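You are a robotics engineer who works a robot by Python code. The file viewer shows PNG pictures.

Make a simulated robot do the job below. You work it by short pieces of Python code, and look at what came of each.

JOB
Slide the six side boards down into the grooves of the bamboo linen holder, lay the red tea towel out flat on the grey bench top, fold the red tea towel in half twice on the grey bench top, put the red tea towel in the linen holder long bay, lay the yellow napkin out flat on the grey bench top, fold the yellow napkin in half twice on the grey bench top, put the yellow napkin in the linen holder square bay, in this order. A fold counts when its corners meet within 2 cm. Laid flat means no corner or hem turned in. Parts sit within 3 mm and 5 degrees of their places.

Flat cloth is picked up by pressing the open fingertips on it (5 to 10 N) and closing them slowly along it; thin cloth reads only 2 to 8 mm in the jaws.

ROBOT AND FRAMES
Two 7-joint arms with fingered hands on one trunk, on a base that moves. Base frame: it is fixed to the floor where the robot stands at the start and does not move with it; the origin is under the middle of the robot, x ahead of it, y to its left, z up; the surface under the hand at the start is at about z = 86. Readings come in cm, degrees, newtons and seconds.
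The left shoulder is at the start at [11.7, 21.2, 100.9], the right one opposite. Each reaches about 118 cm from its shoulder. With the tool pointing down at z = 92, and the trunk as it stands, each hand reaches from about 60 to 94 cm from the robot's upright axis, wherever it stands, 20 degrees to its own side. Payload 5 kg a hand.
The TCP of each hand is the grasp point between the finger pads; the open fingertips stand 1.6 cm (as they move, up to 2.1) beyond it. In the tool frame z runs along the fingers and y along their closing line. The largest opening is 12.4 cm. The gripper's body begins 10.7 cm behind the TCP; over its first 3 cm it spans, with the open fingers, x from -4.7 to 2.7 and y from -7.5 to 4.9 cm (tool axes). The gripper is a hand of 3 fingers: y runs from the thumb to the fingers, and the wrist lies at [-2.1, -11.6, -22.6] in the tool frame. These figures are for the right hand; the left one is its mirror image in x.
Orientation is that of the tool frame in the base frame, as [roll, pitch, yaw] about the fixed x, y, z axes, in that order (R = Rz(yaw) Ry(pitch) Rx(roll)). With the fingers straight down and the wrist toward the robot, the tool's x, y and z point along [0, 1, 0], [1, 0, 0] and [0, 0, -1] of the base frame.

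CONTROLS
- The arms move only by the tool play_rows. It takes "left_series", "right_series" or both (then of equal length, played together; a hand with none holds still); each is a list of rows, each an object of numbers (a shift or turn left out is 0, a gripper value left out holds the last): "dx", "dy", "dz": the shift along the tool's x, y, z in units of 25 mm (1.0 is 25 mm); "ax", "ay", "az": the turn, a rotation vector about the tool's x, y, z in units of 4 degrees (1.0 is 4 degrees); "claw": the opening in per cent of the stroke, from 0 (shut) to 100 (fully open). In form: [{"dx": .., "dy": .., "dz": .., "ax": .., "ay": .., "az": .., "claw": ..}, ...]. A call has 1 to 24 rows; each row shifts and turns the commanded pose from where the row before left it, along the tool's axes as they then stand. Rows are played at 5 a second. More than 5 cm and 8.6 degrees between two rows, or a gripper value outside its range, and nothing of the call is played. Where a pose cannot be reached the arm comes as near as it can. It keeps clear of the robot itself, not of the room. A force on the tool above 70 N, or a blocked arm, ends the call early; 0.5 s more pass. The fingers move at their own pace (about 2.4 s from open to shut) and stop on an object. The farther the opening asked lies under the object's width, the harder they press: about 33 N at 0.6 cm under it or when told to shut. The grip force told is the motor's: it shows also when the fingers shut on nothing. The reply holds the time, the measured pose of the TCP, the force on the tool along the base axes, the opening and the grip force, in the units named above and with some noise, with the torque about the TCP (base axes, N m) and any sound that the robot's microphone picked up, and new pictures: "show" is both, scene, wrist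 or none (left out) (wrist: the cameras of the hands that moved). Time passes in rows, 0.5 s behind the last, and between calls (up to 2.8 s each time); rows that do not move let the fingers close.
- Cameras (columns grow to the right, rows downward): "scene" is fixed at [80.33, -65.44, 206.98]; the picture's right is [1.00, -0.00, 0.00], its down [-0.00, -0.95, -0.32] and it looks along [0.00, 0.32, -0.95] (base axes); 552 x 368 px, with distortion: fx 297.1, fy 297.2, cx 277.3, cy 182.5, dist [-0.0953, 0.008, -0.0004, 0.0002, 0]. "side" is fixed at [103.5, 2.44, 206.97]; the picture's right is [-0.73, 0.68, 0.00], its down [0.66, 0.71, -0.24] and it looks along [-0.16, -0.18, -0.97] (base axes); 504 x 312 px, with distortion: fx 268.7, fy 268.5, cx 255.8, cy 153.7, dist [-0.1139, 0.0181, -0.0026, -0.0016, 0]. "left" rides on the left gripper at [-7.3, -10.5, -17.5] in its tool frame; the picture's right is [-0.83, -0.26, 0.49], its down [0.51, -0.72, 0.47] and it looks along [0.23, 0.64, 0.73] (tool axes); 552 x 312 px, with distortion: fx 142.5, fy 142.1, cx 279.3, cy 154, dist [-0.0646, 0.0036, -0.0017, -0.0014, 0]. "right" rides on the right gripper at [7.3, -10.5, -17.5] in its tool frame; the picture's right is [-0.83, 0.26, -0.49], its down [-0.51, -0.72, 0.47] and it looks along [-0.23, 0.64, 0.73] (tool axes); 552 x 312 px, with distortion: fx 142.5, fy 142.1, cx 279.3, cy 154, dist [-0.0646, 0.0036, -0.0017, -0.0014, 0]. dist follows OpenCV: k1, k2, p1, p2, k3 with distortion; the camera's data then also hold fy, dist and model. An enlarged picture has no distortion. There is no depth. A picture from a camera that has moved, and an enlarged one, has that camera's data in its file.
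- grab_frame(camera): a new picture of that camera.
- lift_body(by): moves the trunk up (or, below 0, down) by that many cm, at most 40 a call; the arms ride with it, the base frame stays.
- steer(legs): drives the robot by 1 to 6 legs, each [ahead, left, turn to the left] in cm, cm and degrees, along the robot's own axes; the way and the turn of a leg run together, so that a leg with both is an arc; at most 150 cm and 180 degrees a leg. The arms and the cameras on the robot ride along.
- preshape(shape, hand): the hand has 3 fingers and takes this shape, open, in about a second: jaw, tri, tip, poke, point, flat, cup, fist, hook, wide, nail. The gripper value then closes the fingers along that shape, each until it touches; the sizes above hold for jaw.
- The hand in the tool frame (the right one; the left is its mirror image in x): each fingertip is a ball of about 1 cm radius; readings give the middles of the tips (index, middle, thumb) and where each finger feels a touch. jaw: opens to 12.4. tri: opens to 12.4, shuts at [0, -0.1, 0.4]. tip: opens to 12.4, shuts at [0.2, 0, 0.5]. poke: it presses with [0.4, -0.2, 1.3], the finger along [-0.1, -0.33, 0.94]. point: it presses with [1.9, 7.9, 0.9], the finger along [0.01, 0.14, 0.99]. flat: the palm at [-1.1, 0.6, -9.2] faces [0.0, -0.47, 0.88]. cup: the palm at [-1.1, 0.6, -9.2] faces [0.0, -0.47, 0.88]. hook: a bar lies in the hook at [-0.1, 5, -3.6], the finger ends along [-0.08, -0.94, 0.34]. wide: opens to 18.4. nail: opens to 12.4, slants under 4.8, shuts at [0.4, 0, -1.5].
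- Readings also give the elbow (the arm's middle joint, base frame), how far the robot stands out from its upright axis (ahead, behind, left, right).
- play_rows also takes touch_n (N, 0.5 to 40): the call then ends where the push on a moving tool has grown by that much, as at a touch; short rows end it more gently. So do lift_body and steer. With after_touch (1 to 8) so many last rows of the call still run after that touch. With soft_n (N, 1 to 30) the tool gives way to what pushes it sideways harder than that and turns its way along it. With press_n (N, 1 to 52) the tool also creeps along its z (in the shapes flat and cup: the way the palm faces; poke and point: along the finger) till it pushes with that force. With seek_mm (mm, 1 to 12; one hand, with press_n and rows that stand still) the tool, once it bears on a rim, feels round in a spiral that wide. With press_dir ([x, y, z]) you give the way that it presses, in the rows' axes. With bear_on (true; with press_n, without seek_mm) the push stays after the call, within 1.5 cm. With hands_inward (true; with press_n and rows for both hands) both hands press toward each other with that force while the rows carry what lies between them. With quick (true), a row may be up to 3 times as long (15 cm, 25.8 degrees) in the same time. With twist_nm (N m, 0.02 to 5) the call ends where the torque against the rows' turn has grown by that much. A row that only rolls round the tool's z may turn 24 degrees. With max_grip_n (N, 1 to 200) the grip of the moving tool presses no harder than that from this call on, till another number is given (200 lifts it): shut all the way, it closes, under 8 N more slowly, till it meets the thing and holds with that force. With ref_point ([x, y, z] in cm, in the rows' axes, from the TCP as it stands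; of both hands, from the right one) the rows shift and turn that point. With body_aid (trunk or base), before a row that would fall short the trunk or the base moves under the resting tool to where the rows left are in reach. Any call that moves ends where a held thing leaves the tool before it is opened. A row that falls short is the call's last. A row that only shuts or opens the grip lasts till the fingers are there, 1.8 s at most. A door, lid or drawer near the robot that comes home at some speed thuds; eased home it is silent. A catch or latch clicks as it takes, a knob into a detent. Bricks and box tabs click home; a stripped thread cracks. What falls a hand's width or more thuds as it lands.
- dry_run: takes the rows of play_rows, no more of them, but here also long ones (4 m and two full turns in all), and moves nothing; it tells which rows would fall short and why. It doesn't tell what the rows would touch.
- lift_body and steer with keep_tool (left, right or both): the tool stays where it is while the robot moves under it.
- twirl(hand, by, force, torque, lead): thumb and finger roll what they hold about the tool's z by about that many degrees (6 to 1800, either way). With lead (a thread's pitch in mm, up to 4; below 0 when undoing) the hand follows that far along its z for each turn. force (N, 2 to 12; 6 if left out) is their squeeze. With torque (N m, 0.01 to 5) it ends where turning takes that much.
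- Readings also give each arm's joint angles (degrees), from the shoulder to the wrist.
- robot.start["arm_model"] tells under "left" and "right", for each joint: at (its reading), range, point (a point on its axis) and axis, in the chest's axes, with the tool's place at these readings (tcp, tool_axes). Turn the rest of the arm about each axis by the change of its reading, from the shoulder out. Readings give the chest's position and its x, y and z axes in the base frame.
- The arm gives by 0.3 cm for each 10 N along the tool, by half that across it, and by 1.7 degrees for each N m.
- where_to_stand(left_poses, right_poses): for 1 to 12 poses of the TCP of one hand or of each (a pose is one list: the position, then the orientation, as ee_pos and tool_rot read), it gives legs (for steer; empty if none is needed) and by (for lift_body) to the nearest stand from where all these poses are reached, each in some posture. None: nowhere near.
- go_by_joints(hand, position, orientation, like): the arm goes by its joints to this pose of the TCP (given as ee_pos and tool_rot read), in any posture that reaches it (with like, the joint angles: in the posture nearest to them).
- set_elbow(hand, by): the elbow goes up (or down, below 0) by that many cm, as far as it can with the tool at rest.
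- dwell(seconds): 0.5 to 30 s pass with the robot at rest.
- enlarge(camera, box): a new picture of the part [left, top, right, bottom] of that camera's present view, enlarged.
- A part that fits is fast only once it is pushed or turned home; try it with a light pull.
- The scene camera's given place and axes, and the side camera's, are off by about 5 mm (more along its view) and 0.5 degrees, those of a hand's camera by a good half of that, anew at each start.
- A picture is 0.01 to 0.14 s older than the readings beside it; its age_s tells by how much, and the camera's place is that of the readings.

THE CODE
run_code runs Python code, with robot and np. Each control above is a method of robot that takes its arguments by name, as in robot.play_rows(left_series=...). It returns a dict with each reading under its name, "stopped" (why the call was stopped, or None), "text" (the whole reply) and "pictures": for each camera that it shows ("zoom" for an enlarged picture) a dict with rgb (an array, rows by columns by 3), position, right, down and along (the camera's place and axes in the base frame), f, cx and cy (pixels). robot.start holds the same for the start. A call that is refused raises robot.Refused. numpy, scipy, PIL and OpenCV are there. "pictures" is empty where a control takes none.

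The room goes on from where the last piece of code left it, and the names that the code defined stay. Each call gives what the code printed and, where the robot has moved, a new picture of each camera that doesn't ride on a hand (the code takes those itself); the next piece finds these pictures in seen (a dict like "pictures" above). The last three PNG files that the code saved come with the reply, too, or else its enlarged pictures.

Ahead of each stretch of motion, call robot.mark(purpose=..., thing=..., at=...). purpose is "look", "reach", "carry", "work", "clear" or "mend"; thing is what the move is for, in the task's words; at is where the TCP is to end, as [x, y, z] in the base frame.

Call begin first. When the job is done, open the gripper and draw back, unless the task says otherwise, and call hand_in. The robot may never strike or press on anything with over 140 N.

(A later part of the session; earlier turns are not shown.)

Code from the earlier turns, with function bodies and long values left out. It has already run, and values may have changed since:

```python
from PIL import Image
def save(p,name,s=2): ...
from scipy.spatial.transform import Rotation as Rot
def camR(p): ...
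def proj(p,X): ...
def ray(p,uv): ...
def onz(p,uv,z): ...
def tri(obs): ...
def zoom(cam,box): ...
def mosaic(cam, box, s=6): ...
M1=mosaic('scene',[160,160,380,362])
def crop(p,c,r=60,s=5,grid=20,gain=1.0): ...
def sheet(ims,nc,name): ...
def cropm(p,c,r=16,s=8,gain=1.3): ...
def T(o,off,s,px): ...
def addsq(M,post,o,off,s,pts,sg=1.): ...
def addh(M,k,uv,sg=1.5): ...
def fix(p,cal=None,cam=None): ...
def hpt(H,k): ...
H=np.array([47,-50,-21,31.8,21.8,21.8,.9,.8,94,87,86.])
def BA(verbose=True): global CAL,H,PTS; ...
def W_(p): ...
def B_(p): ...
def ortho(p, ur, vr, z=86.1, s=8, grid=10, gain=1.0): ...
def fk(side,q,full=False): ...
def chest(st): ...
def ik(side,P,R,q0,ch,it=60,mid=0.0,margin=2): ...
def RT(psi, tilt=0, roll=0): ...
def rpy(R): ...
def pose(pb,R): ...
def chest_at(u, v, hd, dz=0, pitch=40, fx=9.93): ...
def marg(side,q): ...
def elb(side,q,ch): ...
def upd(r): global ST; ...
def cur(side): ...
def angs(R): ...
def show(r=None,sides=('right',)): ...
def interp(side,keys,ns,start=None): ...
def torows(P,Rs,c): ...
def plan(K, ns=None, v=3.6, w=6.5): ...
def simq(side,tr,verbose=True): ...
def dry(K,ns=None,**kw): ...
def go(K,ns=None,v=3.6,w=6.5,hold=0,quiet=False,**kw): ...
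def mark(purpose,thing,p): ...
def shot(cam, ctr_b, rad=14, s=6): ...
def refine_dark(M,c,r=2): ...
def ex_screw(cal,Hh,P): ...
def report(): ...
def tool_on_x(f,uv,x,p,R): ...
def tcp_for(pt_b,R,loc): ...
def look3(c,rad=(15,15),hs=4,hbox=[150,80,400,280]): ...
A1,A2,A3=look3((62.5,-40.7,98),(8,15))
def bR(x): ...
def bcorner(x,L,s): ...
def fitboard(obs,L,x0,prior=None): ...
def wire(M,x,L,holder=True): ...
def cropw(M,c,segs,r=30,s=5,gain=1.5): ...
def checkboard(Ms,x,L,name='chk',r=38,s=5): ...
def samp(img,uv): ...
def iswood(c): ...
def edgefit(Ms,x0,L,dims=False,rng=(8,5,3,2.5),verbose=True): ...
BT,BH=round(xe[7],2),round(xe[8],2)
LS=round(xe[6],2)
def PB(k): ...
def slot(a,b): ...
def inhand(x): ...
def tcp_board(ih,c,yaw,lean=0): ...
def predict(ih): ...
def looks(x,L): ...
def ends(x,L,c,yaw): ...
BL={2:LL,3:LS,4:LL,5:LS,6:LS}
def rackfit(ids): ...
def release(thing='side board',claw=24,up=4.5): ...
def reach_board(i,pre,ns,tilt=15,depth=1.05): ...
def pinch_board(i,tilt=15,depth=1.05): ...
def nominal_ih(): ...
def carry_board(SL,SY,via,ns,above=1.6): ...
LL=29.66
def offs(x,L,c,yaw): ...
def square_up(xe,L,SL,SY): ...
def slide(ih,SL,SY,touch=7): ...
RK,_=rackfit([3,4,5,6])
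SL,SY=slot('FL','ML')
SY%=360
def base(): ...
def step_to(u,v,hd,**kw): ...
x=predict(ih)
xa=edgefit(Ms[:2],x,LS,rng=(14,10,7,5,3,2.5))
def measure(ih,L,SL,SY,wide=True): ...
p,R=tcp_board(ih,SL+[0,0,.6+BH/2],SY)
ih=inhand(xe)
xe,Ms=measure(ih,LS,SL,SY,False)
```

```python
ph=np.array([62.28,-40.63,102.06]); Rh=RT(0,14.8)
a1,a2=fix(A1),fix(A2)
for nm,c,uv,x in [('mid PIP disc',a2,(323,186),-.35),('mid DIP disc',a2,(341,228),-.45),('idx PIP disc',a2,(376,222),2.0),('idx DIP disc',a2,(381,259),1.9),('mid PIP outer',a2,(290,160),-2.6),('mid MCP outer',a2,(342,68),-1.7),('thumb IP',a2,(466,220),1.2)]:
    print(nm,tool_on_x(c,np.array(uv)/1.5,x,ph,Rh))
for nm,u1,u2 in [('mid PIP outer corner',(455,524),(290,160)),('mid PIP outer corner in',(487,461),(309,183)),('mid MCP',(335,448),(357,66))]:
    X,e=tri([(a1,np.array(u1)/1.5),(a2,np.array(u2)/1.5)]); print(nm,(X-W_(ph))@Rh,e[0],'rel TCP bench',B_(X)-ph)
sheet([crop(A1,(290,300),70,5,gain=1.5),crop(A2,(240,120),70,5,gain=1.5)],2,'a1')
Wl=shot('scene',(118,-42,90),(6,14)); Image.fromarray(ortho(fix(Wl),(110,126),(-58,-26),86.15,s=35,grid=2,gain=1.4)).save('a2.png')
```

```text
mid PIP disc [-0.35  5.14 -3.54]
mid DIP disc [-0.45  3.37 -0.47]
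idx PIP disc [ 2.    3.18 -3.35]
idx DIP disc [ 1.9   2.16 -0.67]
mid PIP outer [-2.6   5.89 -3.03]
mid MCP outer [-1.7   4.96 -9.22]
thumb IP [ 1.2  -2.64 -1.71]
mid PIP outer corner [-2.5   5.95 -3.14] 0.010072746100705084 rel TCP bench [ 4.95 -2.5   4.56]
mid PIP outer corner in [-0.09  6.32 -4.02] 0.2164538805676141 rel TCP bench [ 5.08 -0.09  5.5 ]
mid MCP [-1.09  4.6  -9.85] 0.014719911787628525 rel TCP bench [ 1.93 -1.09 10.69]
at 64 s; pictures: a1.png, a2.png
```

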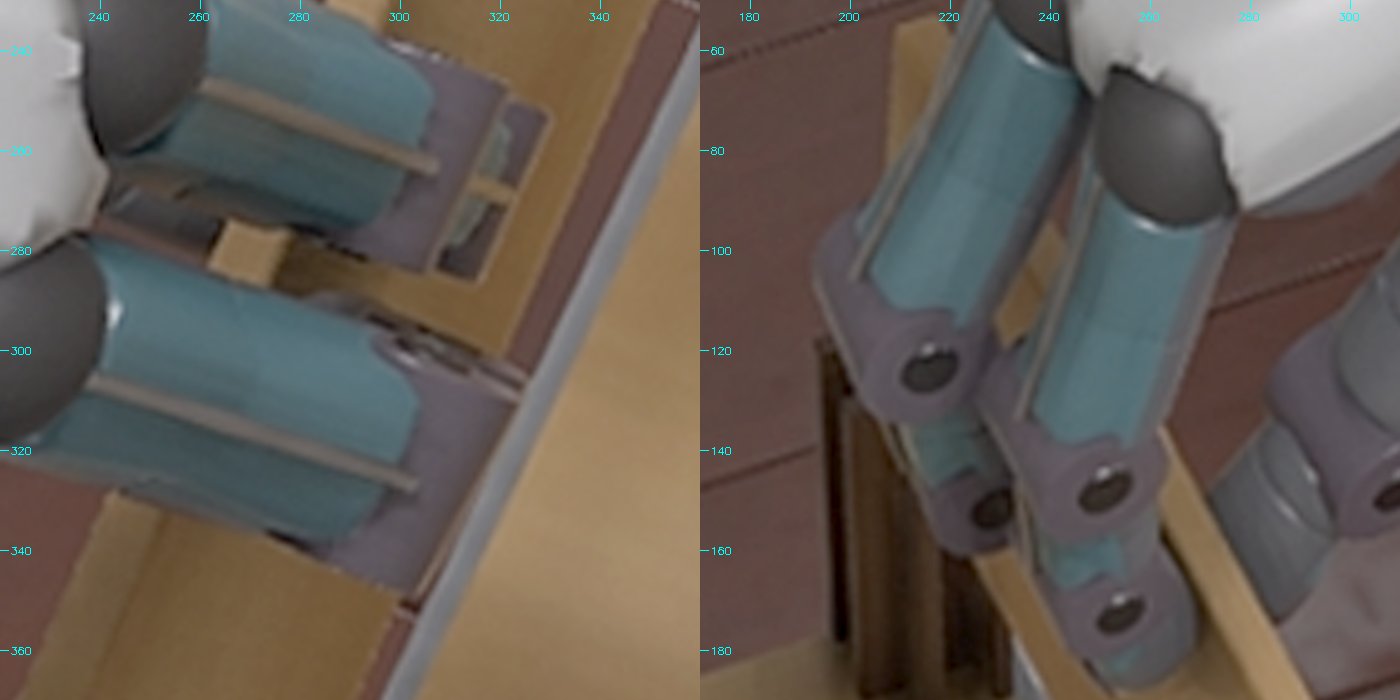

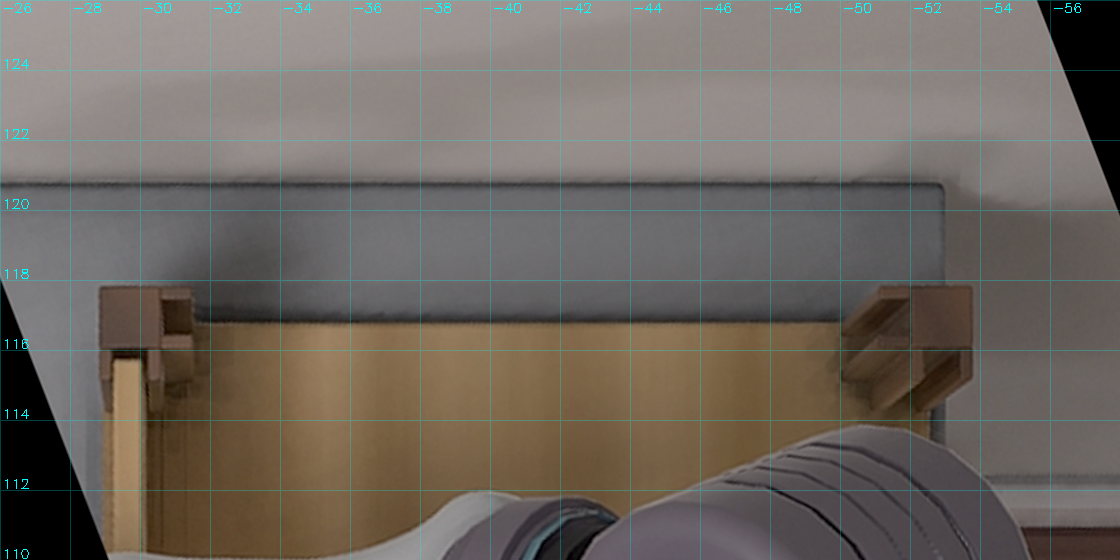

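```python
sheet([crop(A3,(810,670),60,6,gain=1.5),crop(M1,(815,1200),60,6,gain=1.5)],2,'a1')
Lh=mosaic('left',[180,60,420,260],4); save(Lh,'a2',1)
```

```text
at 64 s; pictures: a1.png, a2.png
```

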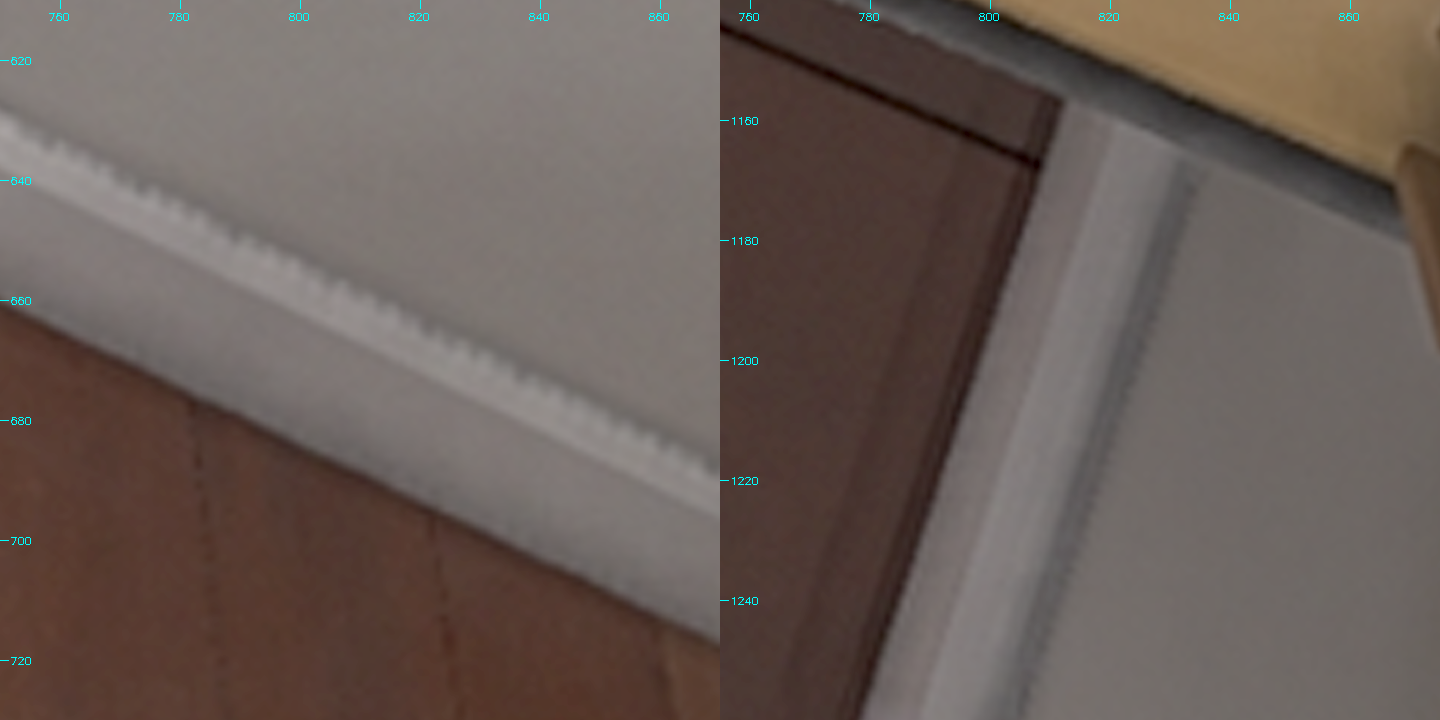

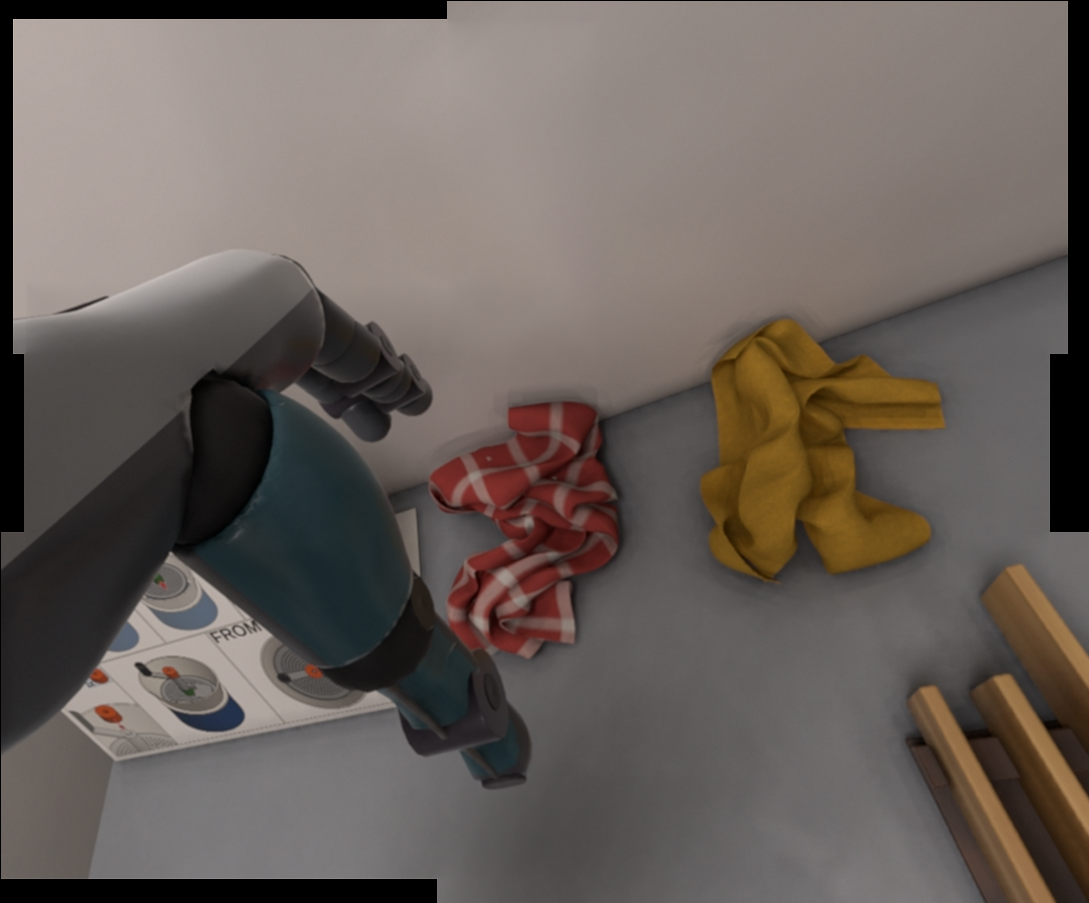

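```python
def line_uz(obs):
    A=[];b=[]
    for M,uv in obs:
        f=fix(M); o=B_(f['position'])[[0,2]]; d=B_(ray(f,uv))[[0,2]]; n=np.array([-d[1],d[0]]); A.append(n); b.append(n@o)
    return np.linalg.solve(np.array(A),np.array(b))
print('floor line',line_uz([(A3,(810,688.5)),(M1,(797,1200))]))
print('top front',line_uz([(A3,(810,667)),(M1,(807.5,1200))]))
print('top wall',line_uz([(A3,(810,659.5)),(M1,(824,1200))]))
```

```text
floor line [119.23   1.  ]
top front [119.37   9.34]
top wall [120.79  10.09]
at 64 s; pictures: none, as the robot has not moved
```

```python
def rackfit(ids):
    Ms=[shot('scene',(83.8,-1,92),(18,8)),shot('side',(83.8,-1,92),(18,8))]; out={}
    for i in ids:
        x=edgefit(Ms,RK[i][0],BL[i],rng=(6,4,3,2.5),verbose=False)
        top=bcorner(x,BL[i],(0,0,1))
        o=B_(fix(Ms[0])['position']); top=o+(top-o)*(93.82-o[2])/(top[2]-o[2])
        print(i,x[:6],'top',top); out[i]=(x,top)
    return out,Ms
BL[4]=LL
RK,_=rackfit([4,5,6])
k=release(); go({'right':k},ns=[2,3],quiet=True)
pb=reach_board(4,[((93,-16,99.5),RT(90,13))],[5,6])
A4=mosaic('right',[200,110,350,215],5); save(A4,'a4',1.3)
```

```text
4 [83.74 -3.   90.38  0.36  0.04 -0.07] top [83.74 -3.01 93.82]
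5 [83.77  0.21 90.37  0.17 -0.28 -0.48] top [83.74  0.21 93.82]
6 [83.72  3.12 90.31 -0.1  -4.96 -0.72] top [83.69  3.38 93.82]
  | right joints allow a turn about the tool's z of: [40.0, -170.0]
right t 71.2 p [83.59 -4.22 92.51] psi/tilt/roll [90.  15.1  0. ] F [-0.32 -0.55 -0.2 ] T [ 0.04 -0.02 -0.02] w 3.03 gf 0.0
   tips [[0.81, 2.53, 0.51], [-1.59, 2.4, 0.5], [-0.04, -2.62, 0.39]] q [-7.5, 123.2, 52.5, 120.8, 142.8, -34.1, -44.1] elbow [ 65.18 -59.79 118.61]
aim [83.64 -4.2  92.57]
at 71 s; pictures: scene, side, a4.png
```

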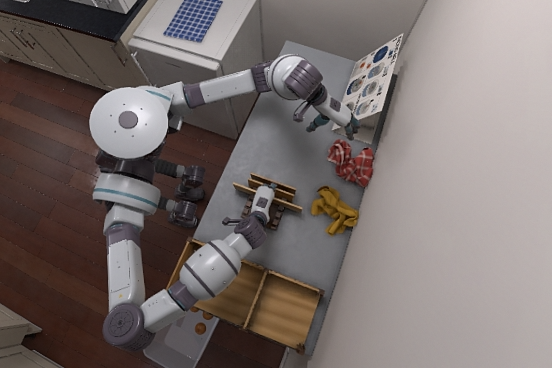

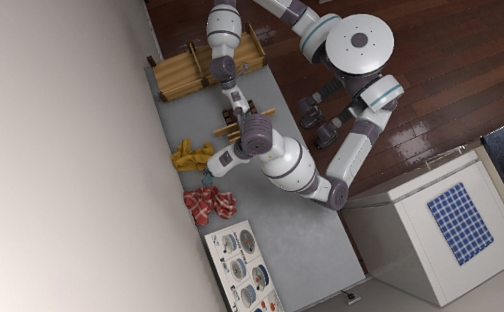

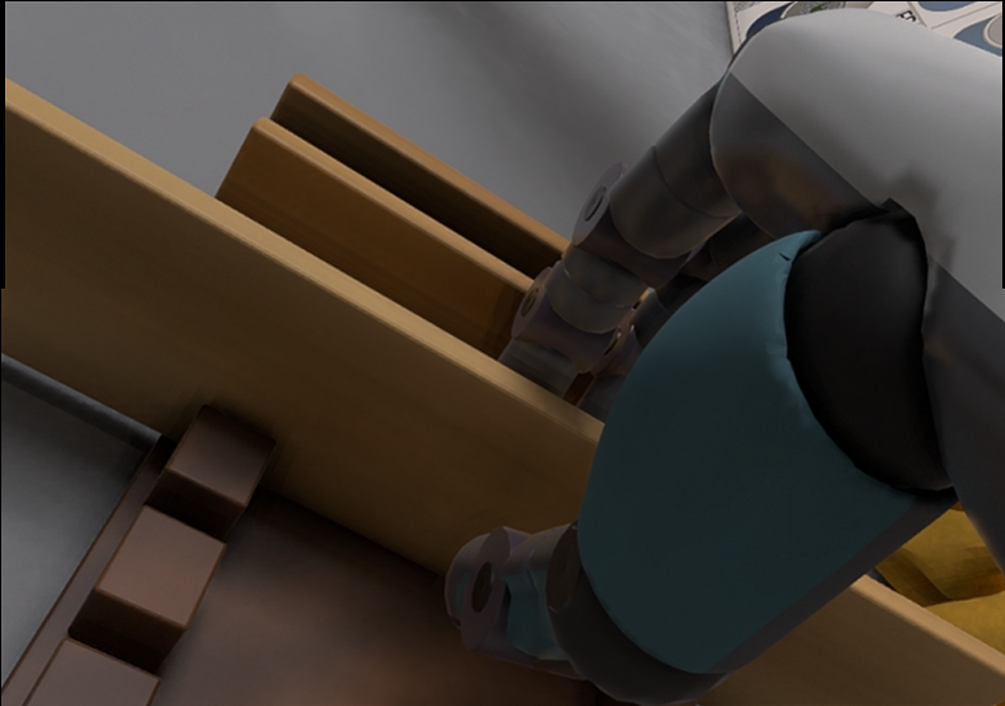

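```python
pinch_board(4)
SL,SY=slot('MR','NR'); SY%=360; print(SL,SY)
ih=nominal_ih(); p,R=cur('right'); pt,Rt=tcp_board(ih,SL+[0,0,1.6+BH/2],SY)
dry({'right':[(p+[0,-.1,3.5],R),(p+[0,-.6,9.7],R),((80.5,-30,103.5),RT(89,11)),(pt,Rt),(pt-[0,0,8.6],Rt)]},ns=[3,2,7,7,4])
```

```text
| right joints allow a turn about the tool's z of: [40.0, -170.0]
right t 72.9 p [83.52 -3.42 92.84] psi/tilt/roll [90.2 15.1  0. ] F [-0.57 -0.76  2.2 ] T [ 0.02 -0.06 -0.05] w 1.61 gf 15.1
   tips [[0.87, 1.4, 0.35], [-1.68, 1.45, 0.29], [0.11, -1.04, 0.2]] q [-7.7, 124.3, 52.8, 120.7, 143.0, -33.4, -43.4] elbow [ 65.9  -59.27 119.22]
[ 78.31 -51.55  94.2 ] 180.0862356069658
ns [3 2 7 7 4]
right sim: max err 0.00 min margin 14 elbow zmin 94 end q [ -3.  77.  69. 106. 130. -96. -60.] elbow [ 40.69 -74.24  94.21]
every row is in reach
right fingertips at the last pose, as now bent (base frame): [[54.1, -74.9, 93.1], [56.4, -75.8, 93.2], [53.9, -77.4, 92.9]]
at 73 s; pictures: scene, side
```

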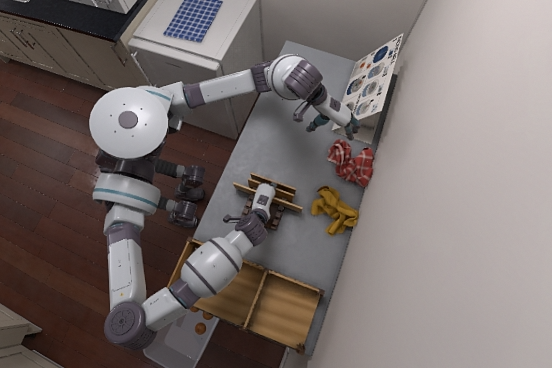

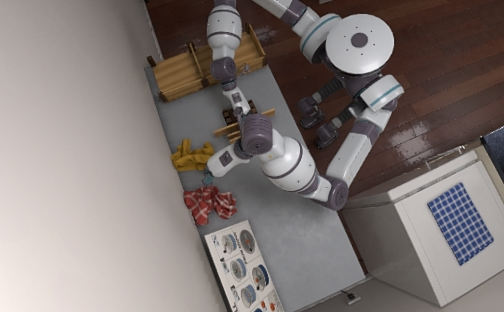

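```python
ih=carry_board(SL,SY,[((80.5,-30,103.5),RT(89,11))],[8,8])
xe,Ms=measure(ih,LL,SL,SY)
```

```text
| right joints allow a turn about the tool's z of: [130.0, -30.0]
right t 77.5 p [ 78.31 -51.85 101.84] psi/tilt/roll [88.41  9.1  -0.71] F [-0.14  0.37 -1.  ] T [0.02 0.03 0.  ] w 0.82 gf 15.2
   tips [[0.81, 1.45, 0.44], [-1.5, 1.42, 0.27], [0.09, -0.96, 0.25]] q [20.0, 80.2, 57.0, 102.1, 132.2, -103.7, -51.3] elbow [ 45.43 -73.38  95.33]
edgefit [  77.76  -51.22   99.55 -182.19    2.01   -0.45   29.66    0.75    6.82] n [10] med res cm 0.002
edgefit [  78.54  -51.24   98.95 -183.33   -1.76    1.2    29.66    0.75    6.82] n [171, 191] med res cm 0.018
  bottom end +1: along -0.34 across -1.31 above posts 1.03
  bottom end -1: along -0.28 across 0.47 above posts 1.65
at 78 s; pictures: scene, side, chk.png
```

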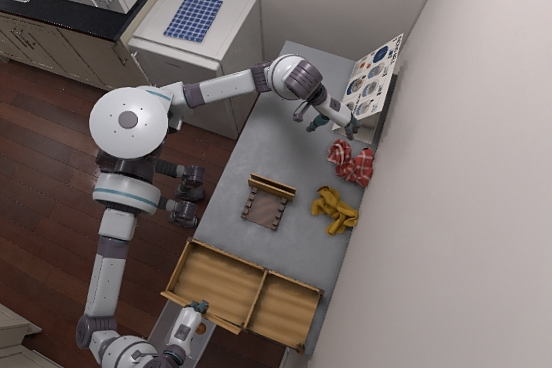

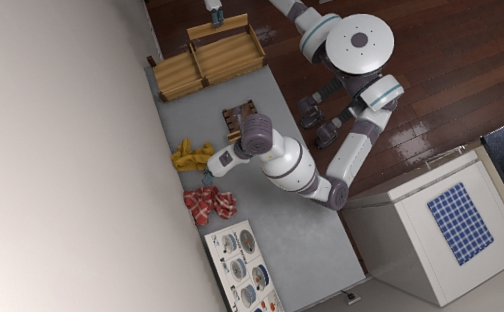

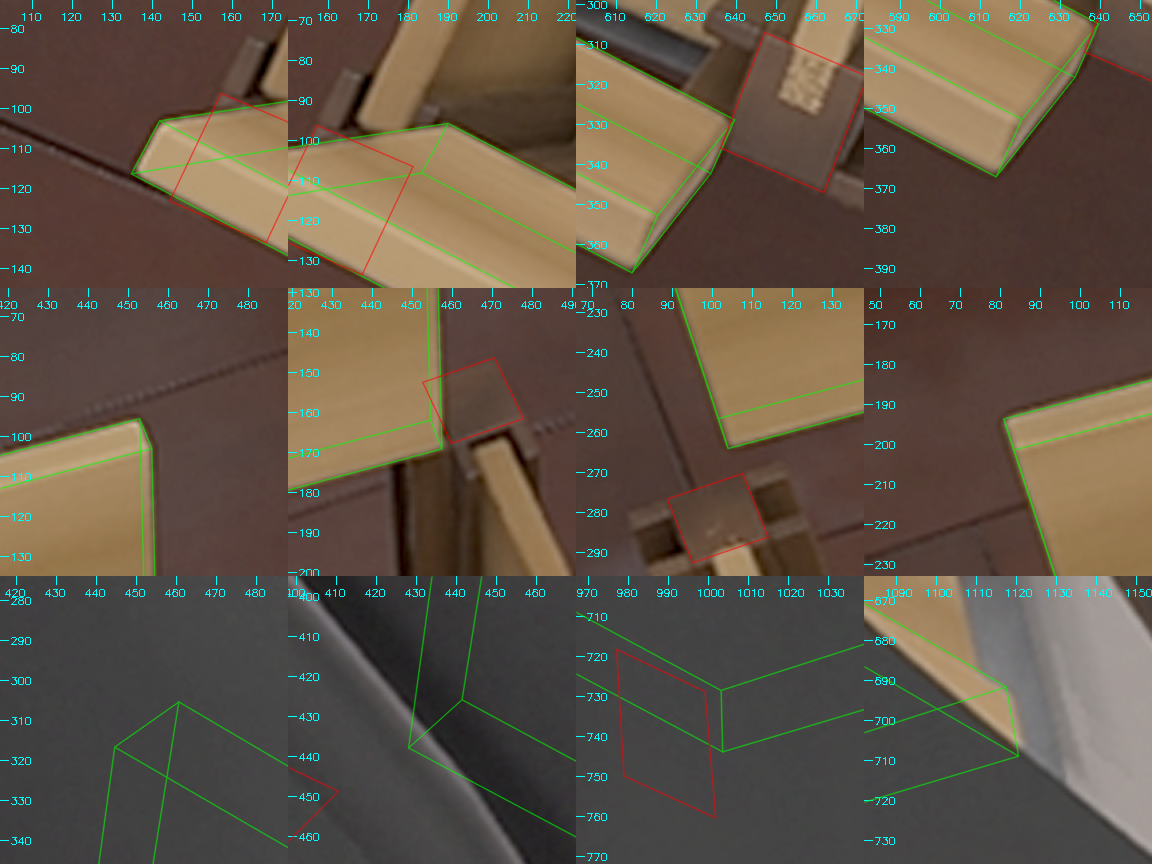

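```python
def measure(ih,L,SL,SY,wide=True):
    x=predict(ih); Ms=looks(x,L); rng=(12,9,7,5,3,2.5) if wide else (7,5,3,2.5)
    xe=edgefit(Ms[:2],x,L,rng=rng); ends(xe,L,SL,SY); checkboard(Ms,xe,L,r=36,s=4)
    return xe,Ms
xe=square_up(xe,LL,SL,SY); show()
```

```text
in hand [-0.17  0.15  2.96] [-178.34   -7.36 -179.24]
edgefit [ 78.35 -51.43  98.21 179.66   0.38  -0.18  29.66   0.75   6.82] n [168, 190] med res cm 0.017
  bottom end +1: along -0.03 across -0.22 above posts 0.65
  bottom end -1: along -0.03 across 0.01 above posts 0.55
right t 78.5 p [ 78.15 -52.05 101.06] psi/tilt/roll [91.24  7.    0.5 ] F [ 0.87 -0.31 -1.9 ] T [-0.04 -0.03 -0.01] w 0.85 gf 14.9
   tips [[0.81, 1.45, 0.44], [-1.5, 1.42, 0.27], [0.09, -0.96, 0.25]] q [19.4, 81.4, 55.8, 101.7, 132.5, -105.5, -53.5] elbow [ 46.02 -73.55  96.16]
at 78 s; pictures: scene, side, chk.png
```

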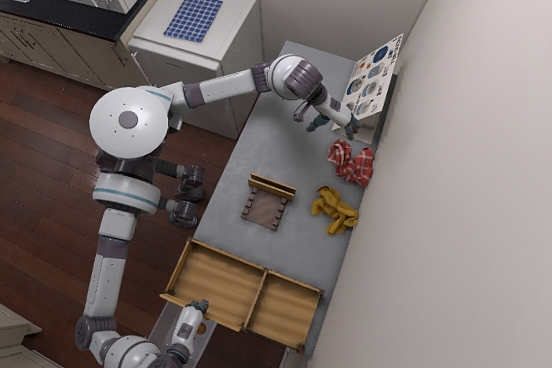

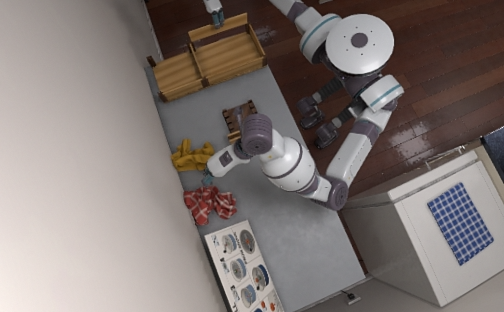

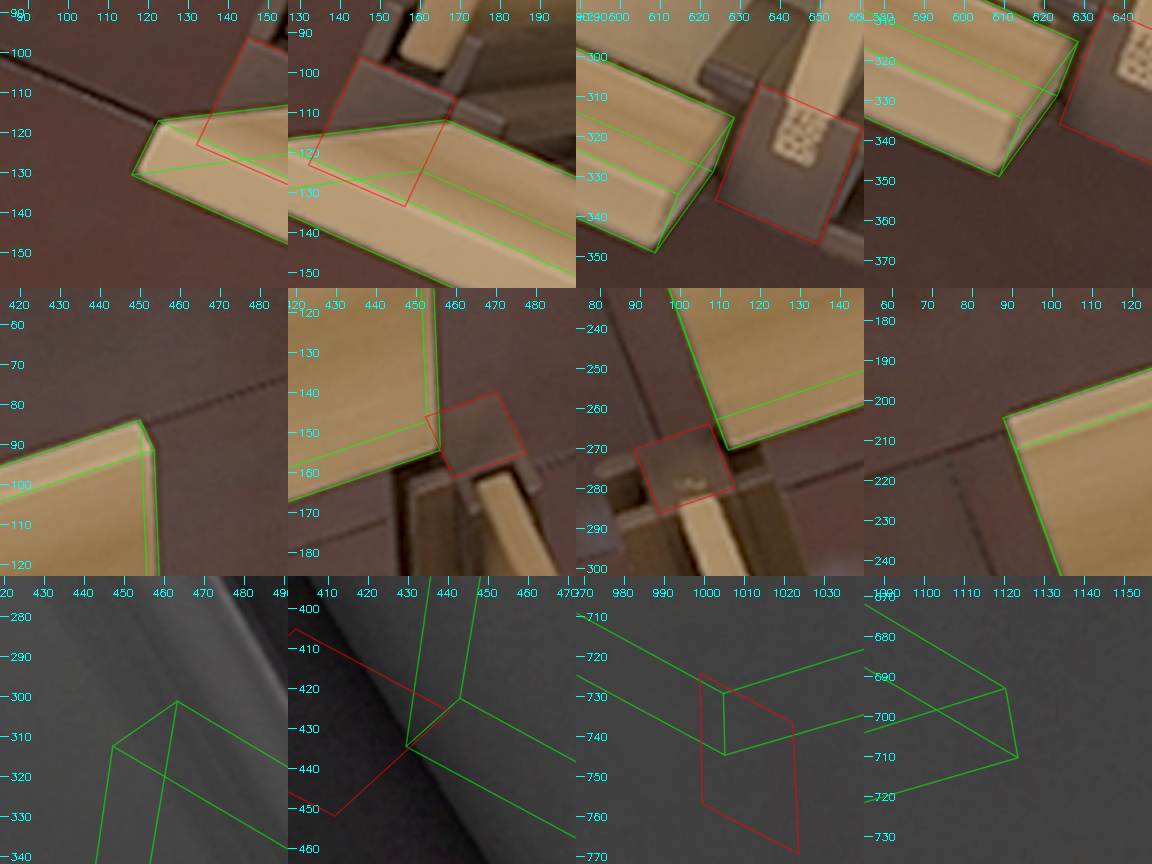

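```python
def enter(ih,L,SL,SY,lean=0,d=.9):
    k=[tcp_board(ih,[SL[0],SL[1],z+BH/2],SY) for z in (H[8]+.3,H[8]-d)]
    mark('work','side board',tcp_board(ih,[SL[0],SL[1],H[9]+BH/2],SY)[0])
    r=go({'right':k},ns=[2,3],touch_n=3)
    xe,Ms=measure(ih,L,SL,SY,False)
    zb=[bcorner(xe,L,(s,0,-1))[2]-H[8] for s in(1,-1)]
    return xe,max(zb)<-.3
def home(ih,SL,SY,touch=7):
    k=[tcp_board(ih,[SL[0],SL[1],z+BH/2],SY) for z in (H[9]+.6,H[9]-.35)]
    r=go({'right':k},ns=[11,3],touch_n=touch,hold=1)
    x=predict(ih); print('pred',x,'bottom above floor %.2f'%(x[2]-BH/2-H[9]))
ih=inhand(xe); xe,ok=enter(ih,LL,SL,SY); print(ok)
if ok:
    ih=inhand(xe); home(ih,SL,SY); xe,Ms=measure(ih,LL,SL,SY,False)
```

```text
| right joints allow a turn about the tool's z of: [130.0, -30.0]
right t 79.9 p [ 78.02 -52.15  99.52] psi/tilt/roll [91.95  7.6   0.4 ] F [ 0.04 -0.09 -1.  ] T [-0.03  0.02  0.01] w 0.85 gf 15.0
   tips [[0.81, 1.45, 0.44], [-1.5, 1.42, 0.27], [0.09, -0.96, 0.25]] q [19.2, 80.0, 55.1, 102.2, 131.9, -105.2, -54.9] elbow [ 45.22 -73.45  95.38]
edgefit [  78.33  -51.53   96.77 -179.69   -0.02    0.28   29.66    0.75    6.82] n [155, 183] med res cm 0.017
  bottom end +1: along -0.04 across 0.03 above posts -0.91
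  bottom end -1: along -0.04 across -0.08 above posts -0.77
True
  | right joints allow a turn about the tool's z of: [140.0, -40.0]
right t 83.5 p [ 78.17 -52.26  93.4 ] psi/tilt/roll [91.81  7.5   0.71] F [ 1.15 -0.2   5.7 ] T [ 0.04 -0.03  0.  ] w 0.79 gf 15.5
   tips [[0.81, 1.45, 0.44], [-1.5, 1.42, 0.27], [0.09, -0.96, 0.25]] q [15.5, 75.9, 54.4, 104.9, 128.3, -103.3, -58.2] elbow [ 43.14 -73.46  91.6 ]
pred [  78.47  -51.65   90.64 -179.78    0.09   -0.02] bottom above floor -0.13
edgefit [  78.94  -51.61   90.7  -180.03    0.74   -0.31   29.66    0.75    6.82] n [162, 171] med res cm 0.025
  bottom end +1: along -0.61 across 0.07 above posts -6.83
  bottom end -1: along -0.61 across 0.13 above posts -6.99
at 84 s; pictures: scene, side, chk.png
```

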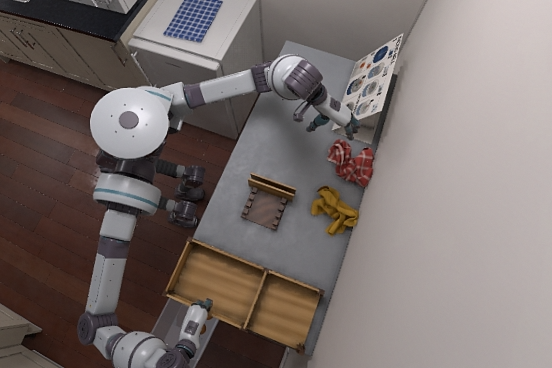

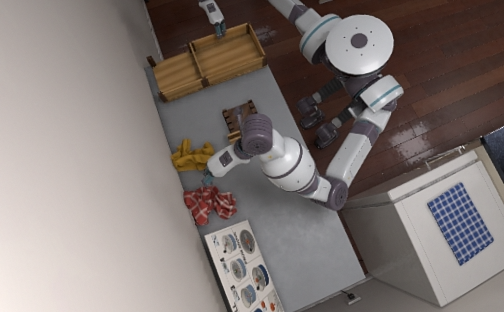

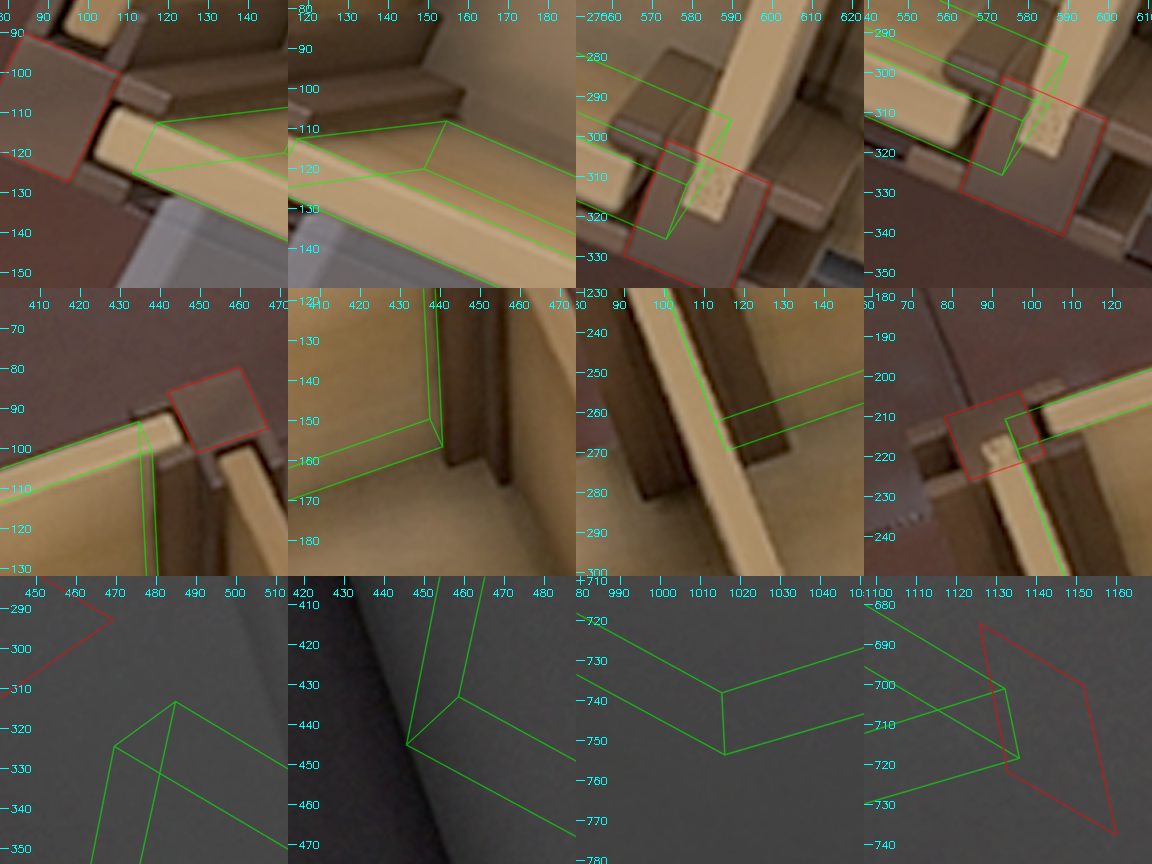

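```python
RK,Mr=rackfit([5,6])
k=release(); go({'right':k},ns=[2,3],quiet=True)
pb=reach_board(5,[((81.5,-24,100),RT(90,13))],[8,7])
A4=mosaic('right',[200,110,350,215],5); save(A4,'a4',1.3)
```

```text
5 [83.61  0.42 89.21  0.34 -0.17  0.3 ] top [83.79  0.09 93.82]
6 [83.71  3.1  90.33  0.01 -5.28 -0.72] top [83.68  3.39 93.82]
  | right joints allow a turn about the tool's z of: [30.0, -120.0]
right t 92.2 p [83.71 -1.08 92.35] psi/tilt/roll [89.8 14.9  0. ] F [ 0.62 -1.05  2.  ] T [ 0.08 -0.05 -0.05] w 2.92 gf 0.1
   tips [[0.83, 2.45, 0.52], [-1.61, 2.39, 0.54], [-0.05, -2.51, 0.46]] q [-8.4, 127.2, 53.9, 120.1, 142.2, -31.6, -41.2] elbow [ 67.12 -57.39 119.54]
aim [83.69 -1.02 92.6 ]
at 92 s; pictures: scene, side, a4.png
```

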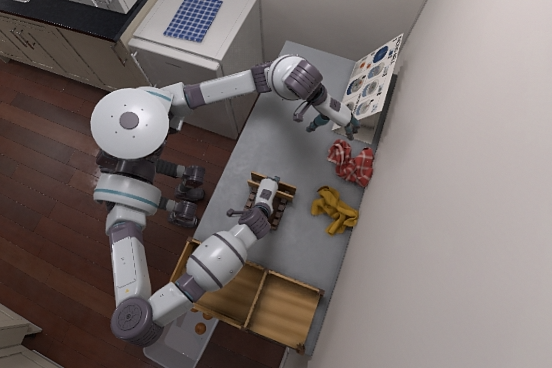

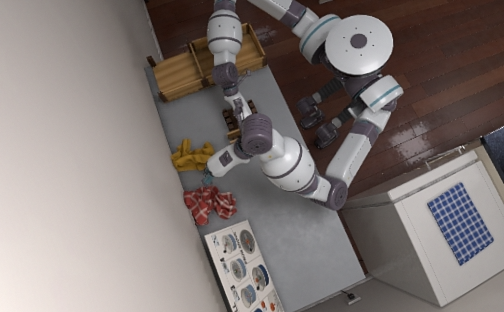

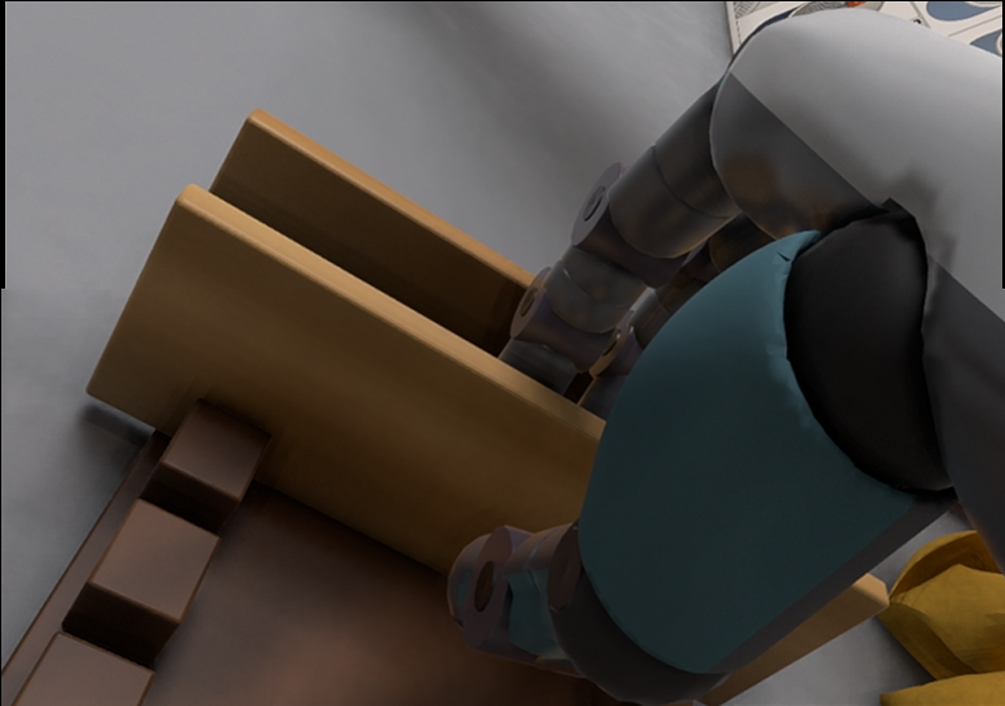

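```python
pinch_board(5)
SL,SY=slot('FR','MR'); SY%=360; print(SL,SY)
ih=nominal_ih(); p,R=cur('right'); pt,Rt=tcp_board(ih,SL+[0,0,1.6+BH/2],SY)
K={'right':[(p+[0,-.1,3.5],R),(p+[0,-.6,9.7],R),((95,-28,103.5),RT(89,11)),(pt,Rt),(pt-[0,0,8.6],Rt)]}
tr,rows,ns=plan(K,[3,2,8,8,3]); o=simq('right',tr['right'])
txt=robot.dry_run(right_series=rows['right'][:24])['text']; print(txt)
if txt.startswith('every'):
    ih=carry_board(SL,SY,[((95,-28,103.5),RT(89,11))],[8,9])
    xe,Ms=measure(ih,LS,SL,SY)
```

```text
| right joints allow a turn about the tool's z of: [30.0, -110.0]
right t 93.9 p [83.67 -0.21 92.94] psi/tilt/roll [89.87 14.7   0.1 ] F [-0.91 -0.14  1.2 ] T [-0.    0.03 -0.01] w 1.6 gf 14.9
   tips [[0.81, 1.38, 0.28], [-1.64, 1.61, 0.31], [0.15, -0.93, 0.07]] q [-8.3, 128.4, 54.2, 119.8, 142.4, -31.3, -40.4] elbow [ 67.6  -56.45 120.  ]
[104.93 -51.51  94.2 ] 180.08623560696574
right sim: max err 0.00 min margin 17 elbow zmin 107 end q [-29. 110.  76.  62. 139. -92. -81.] elbow [ 62.63 -65.88 106.83]
every row is in reach
right fingertips at the last pose, as now bent (base frame): [[79.1, -84.5, 92.8], [81.3, -85.3, 92.9], [78.8, -86.9, 92.8]]
  | right joints allow a turn about the tool's z of: [240.0, -30.0]
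right t 99.5 p [105.06 -51.73 101.64] psi/tilt/roll [88.37  9.4  -1.01] F [ 0.13 -0.06 -0.5 ] T [ 0.01 -0.02 -0.02] w 1.3 gf 14.7
   tips [[0.79, 1.38, 0.36], [-1.59, 1.43, 0.45], [0.15, -0.93, 0.07]] q [-11.7, 115.2, 57.3, 57.5, 148.0, -94.5, -81.3] elbow [ 62.98 -64.02 113.57]
edgefit [ 104.87  -51.02   98.9  -182.78   -1.26    0.12   19.66    0.75    6.82] n [113, 129] med res cm 0.022
  bottom end +1: along 0.04 across -1.06 above posts 1.27
  bottom end -1: along 0.07 across -0.08 above posts 1.32
at 100 s; pictures: scene, side, chk.png
```

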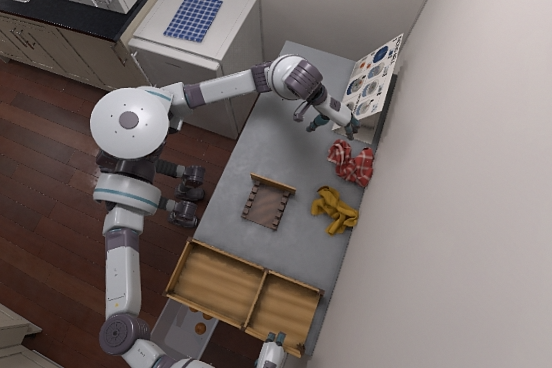

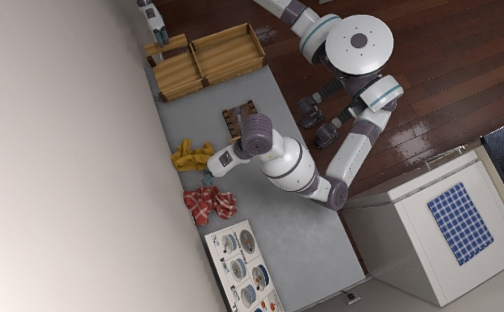

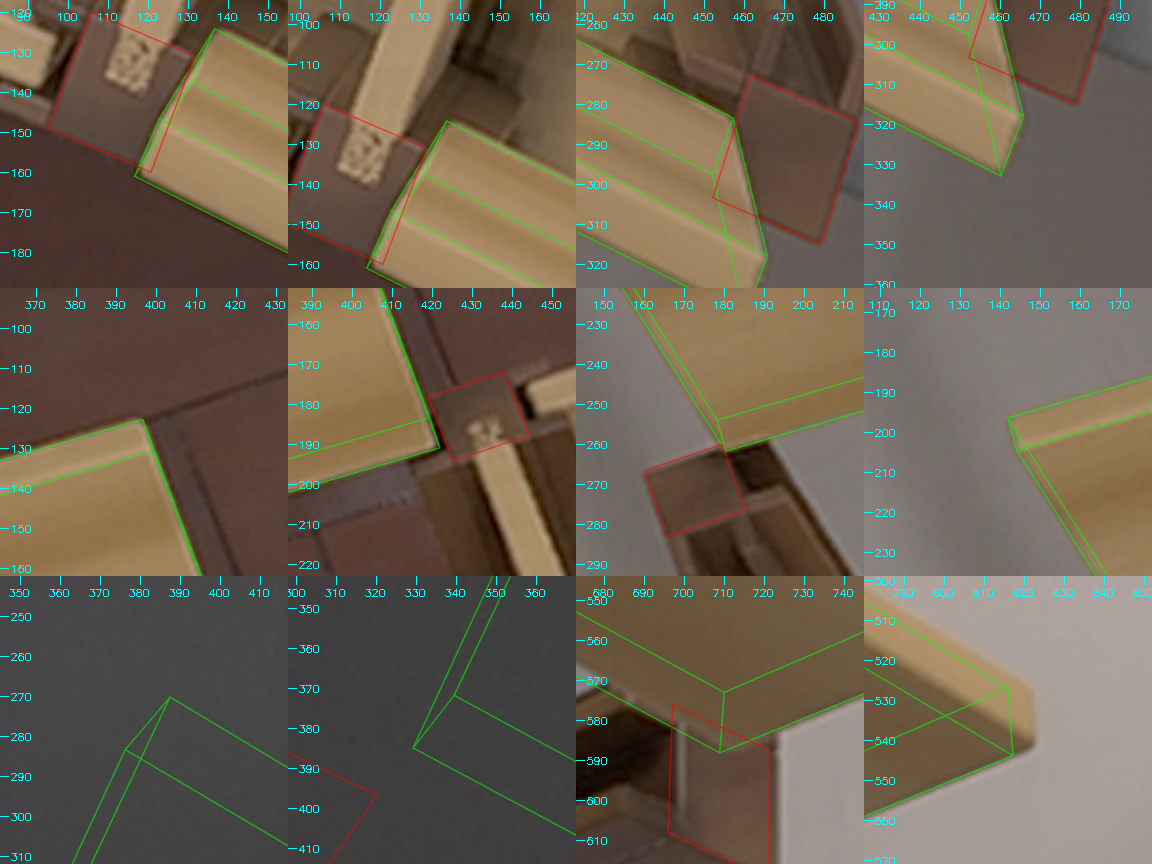

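```python
xe=square_up(xe,LS,SL,SY)
if abs(offs(xe,LS,SL,SY)).max()<.3:
    ih=inhand(xe); xe,ok=enter(ih,LS,SL,SY); print(ok)
    if ok:
        ih=inhand(xe); home(ih,SL,SY); xe,Ms=measure(ih,LS,SL,SY,False)
```

```text
in hand [0.26 0.25 2.81] [-178.99   -8.16  179.29]
edgefit [104.91 -51.5   98.17 178.95  -0.41  -0.39  19.66   0.75   6.82] n [114, 129] med res cm 0.020
  bottom end +1: along 0.04 across -0.23 above posts 0.63
  bottom end -1: along 0.05 across 0.16 above posts 0.50
  | right joints allow a turn about the tool's z of: [250.0, -30.0]
right t 101.9 p [105.19 -52.12  99.57] psi/tilt/roll [92.12  7.6  -0.91] F [-0.66  0.6  -0.3 ] T [-0.    0.03 -0.03] w 1.19 gf 14.7
   tips [[0.79, 1.38, 0.36], [-1.59, 1.43, 0.45], [0.15, -0.93, 0.07]] q [-13.8, 116.1, 57.0, 56.2, 147.4, -96.4, -85.7] elbow [ 63.84 -63.39 113.11]
edgefit [105.02 -51.56  96.76 180.31   0.09   0.78  19.66   0.75   6.82] n [109, 128] med res cm 0.027
  bottom end +1: along -0.13 across 0.09 above posts -0.98
  bottom end -1: along -0.13 across 0.02 above posts -0.71
True
  | right joints allow a turn about the tool's z of: [270.0, -40.0]
right t 105.2 p [105.11 -52.09  93.37] psi/tilt/roll [92.15  7.5  -0.4 ] F [ 1.55 -0.68  4.5 ] T [ 0.03 -0.01 -0.01] w 1.18 gf 14.6
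   tips [[0.79, 1.38, 0.36], [-1.59, 1.43, 0.45], [0.15, -0.93, 0.07]] q [-17.3, 114.0, 56.0, 59.6, 147.3, -92.0, -88.2] elbow [ 63.36 -64.35 111.08]
pred [ 104.92  -51.54   90.57 -179.59    0.2     0.28] bottom above floor -0.20
edgefit [ 104.72  -51.55   90.64 -180.39    0.35   -0.77   19.66    0.75    6.82] n [104, 103] med res cm 0.020
  bottom end +1: along 0.26 across -0.03 above posts -6.84
  bottom end -1: along 0.27 across 0.14 above posts -7.11
at 105 s; pictures: scene, side, chk.png
```

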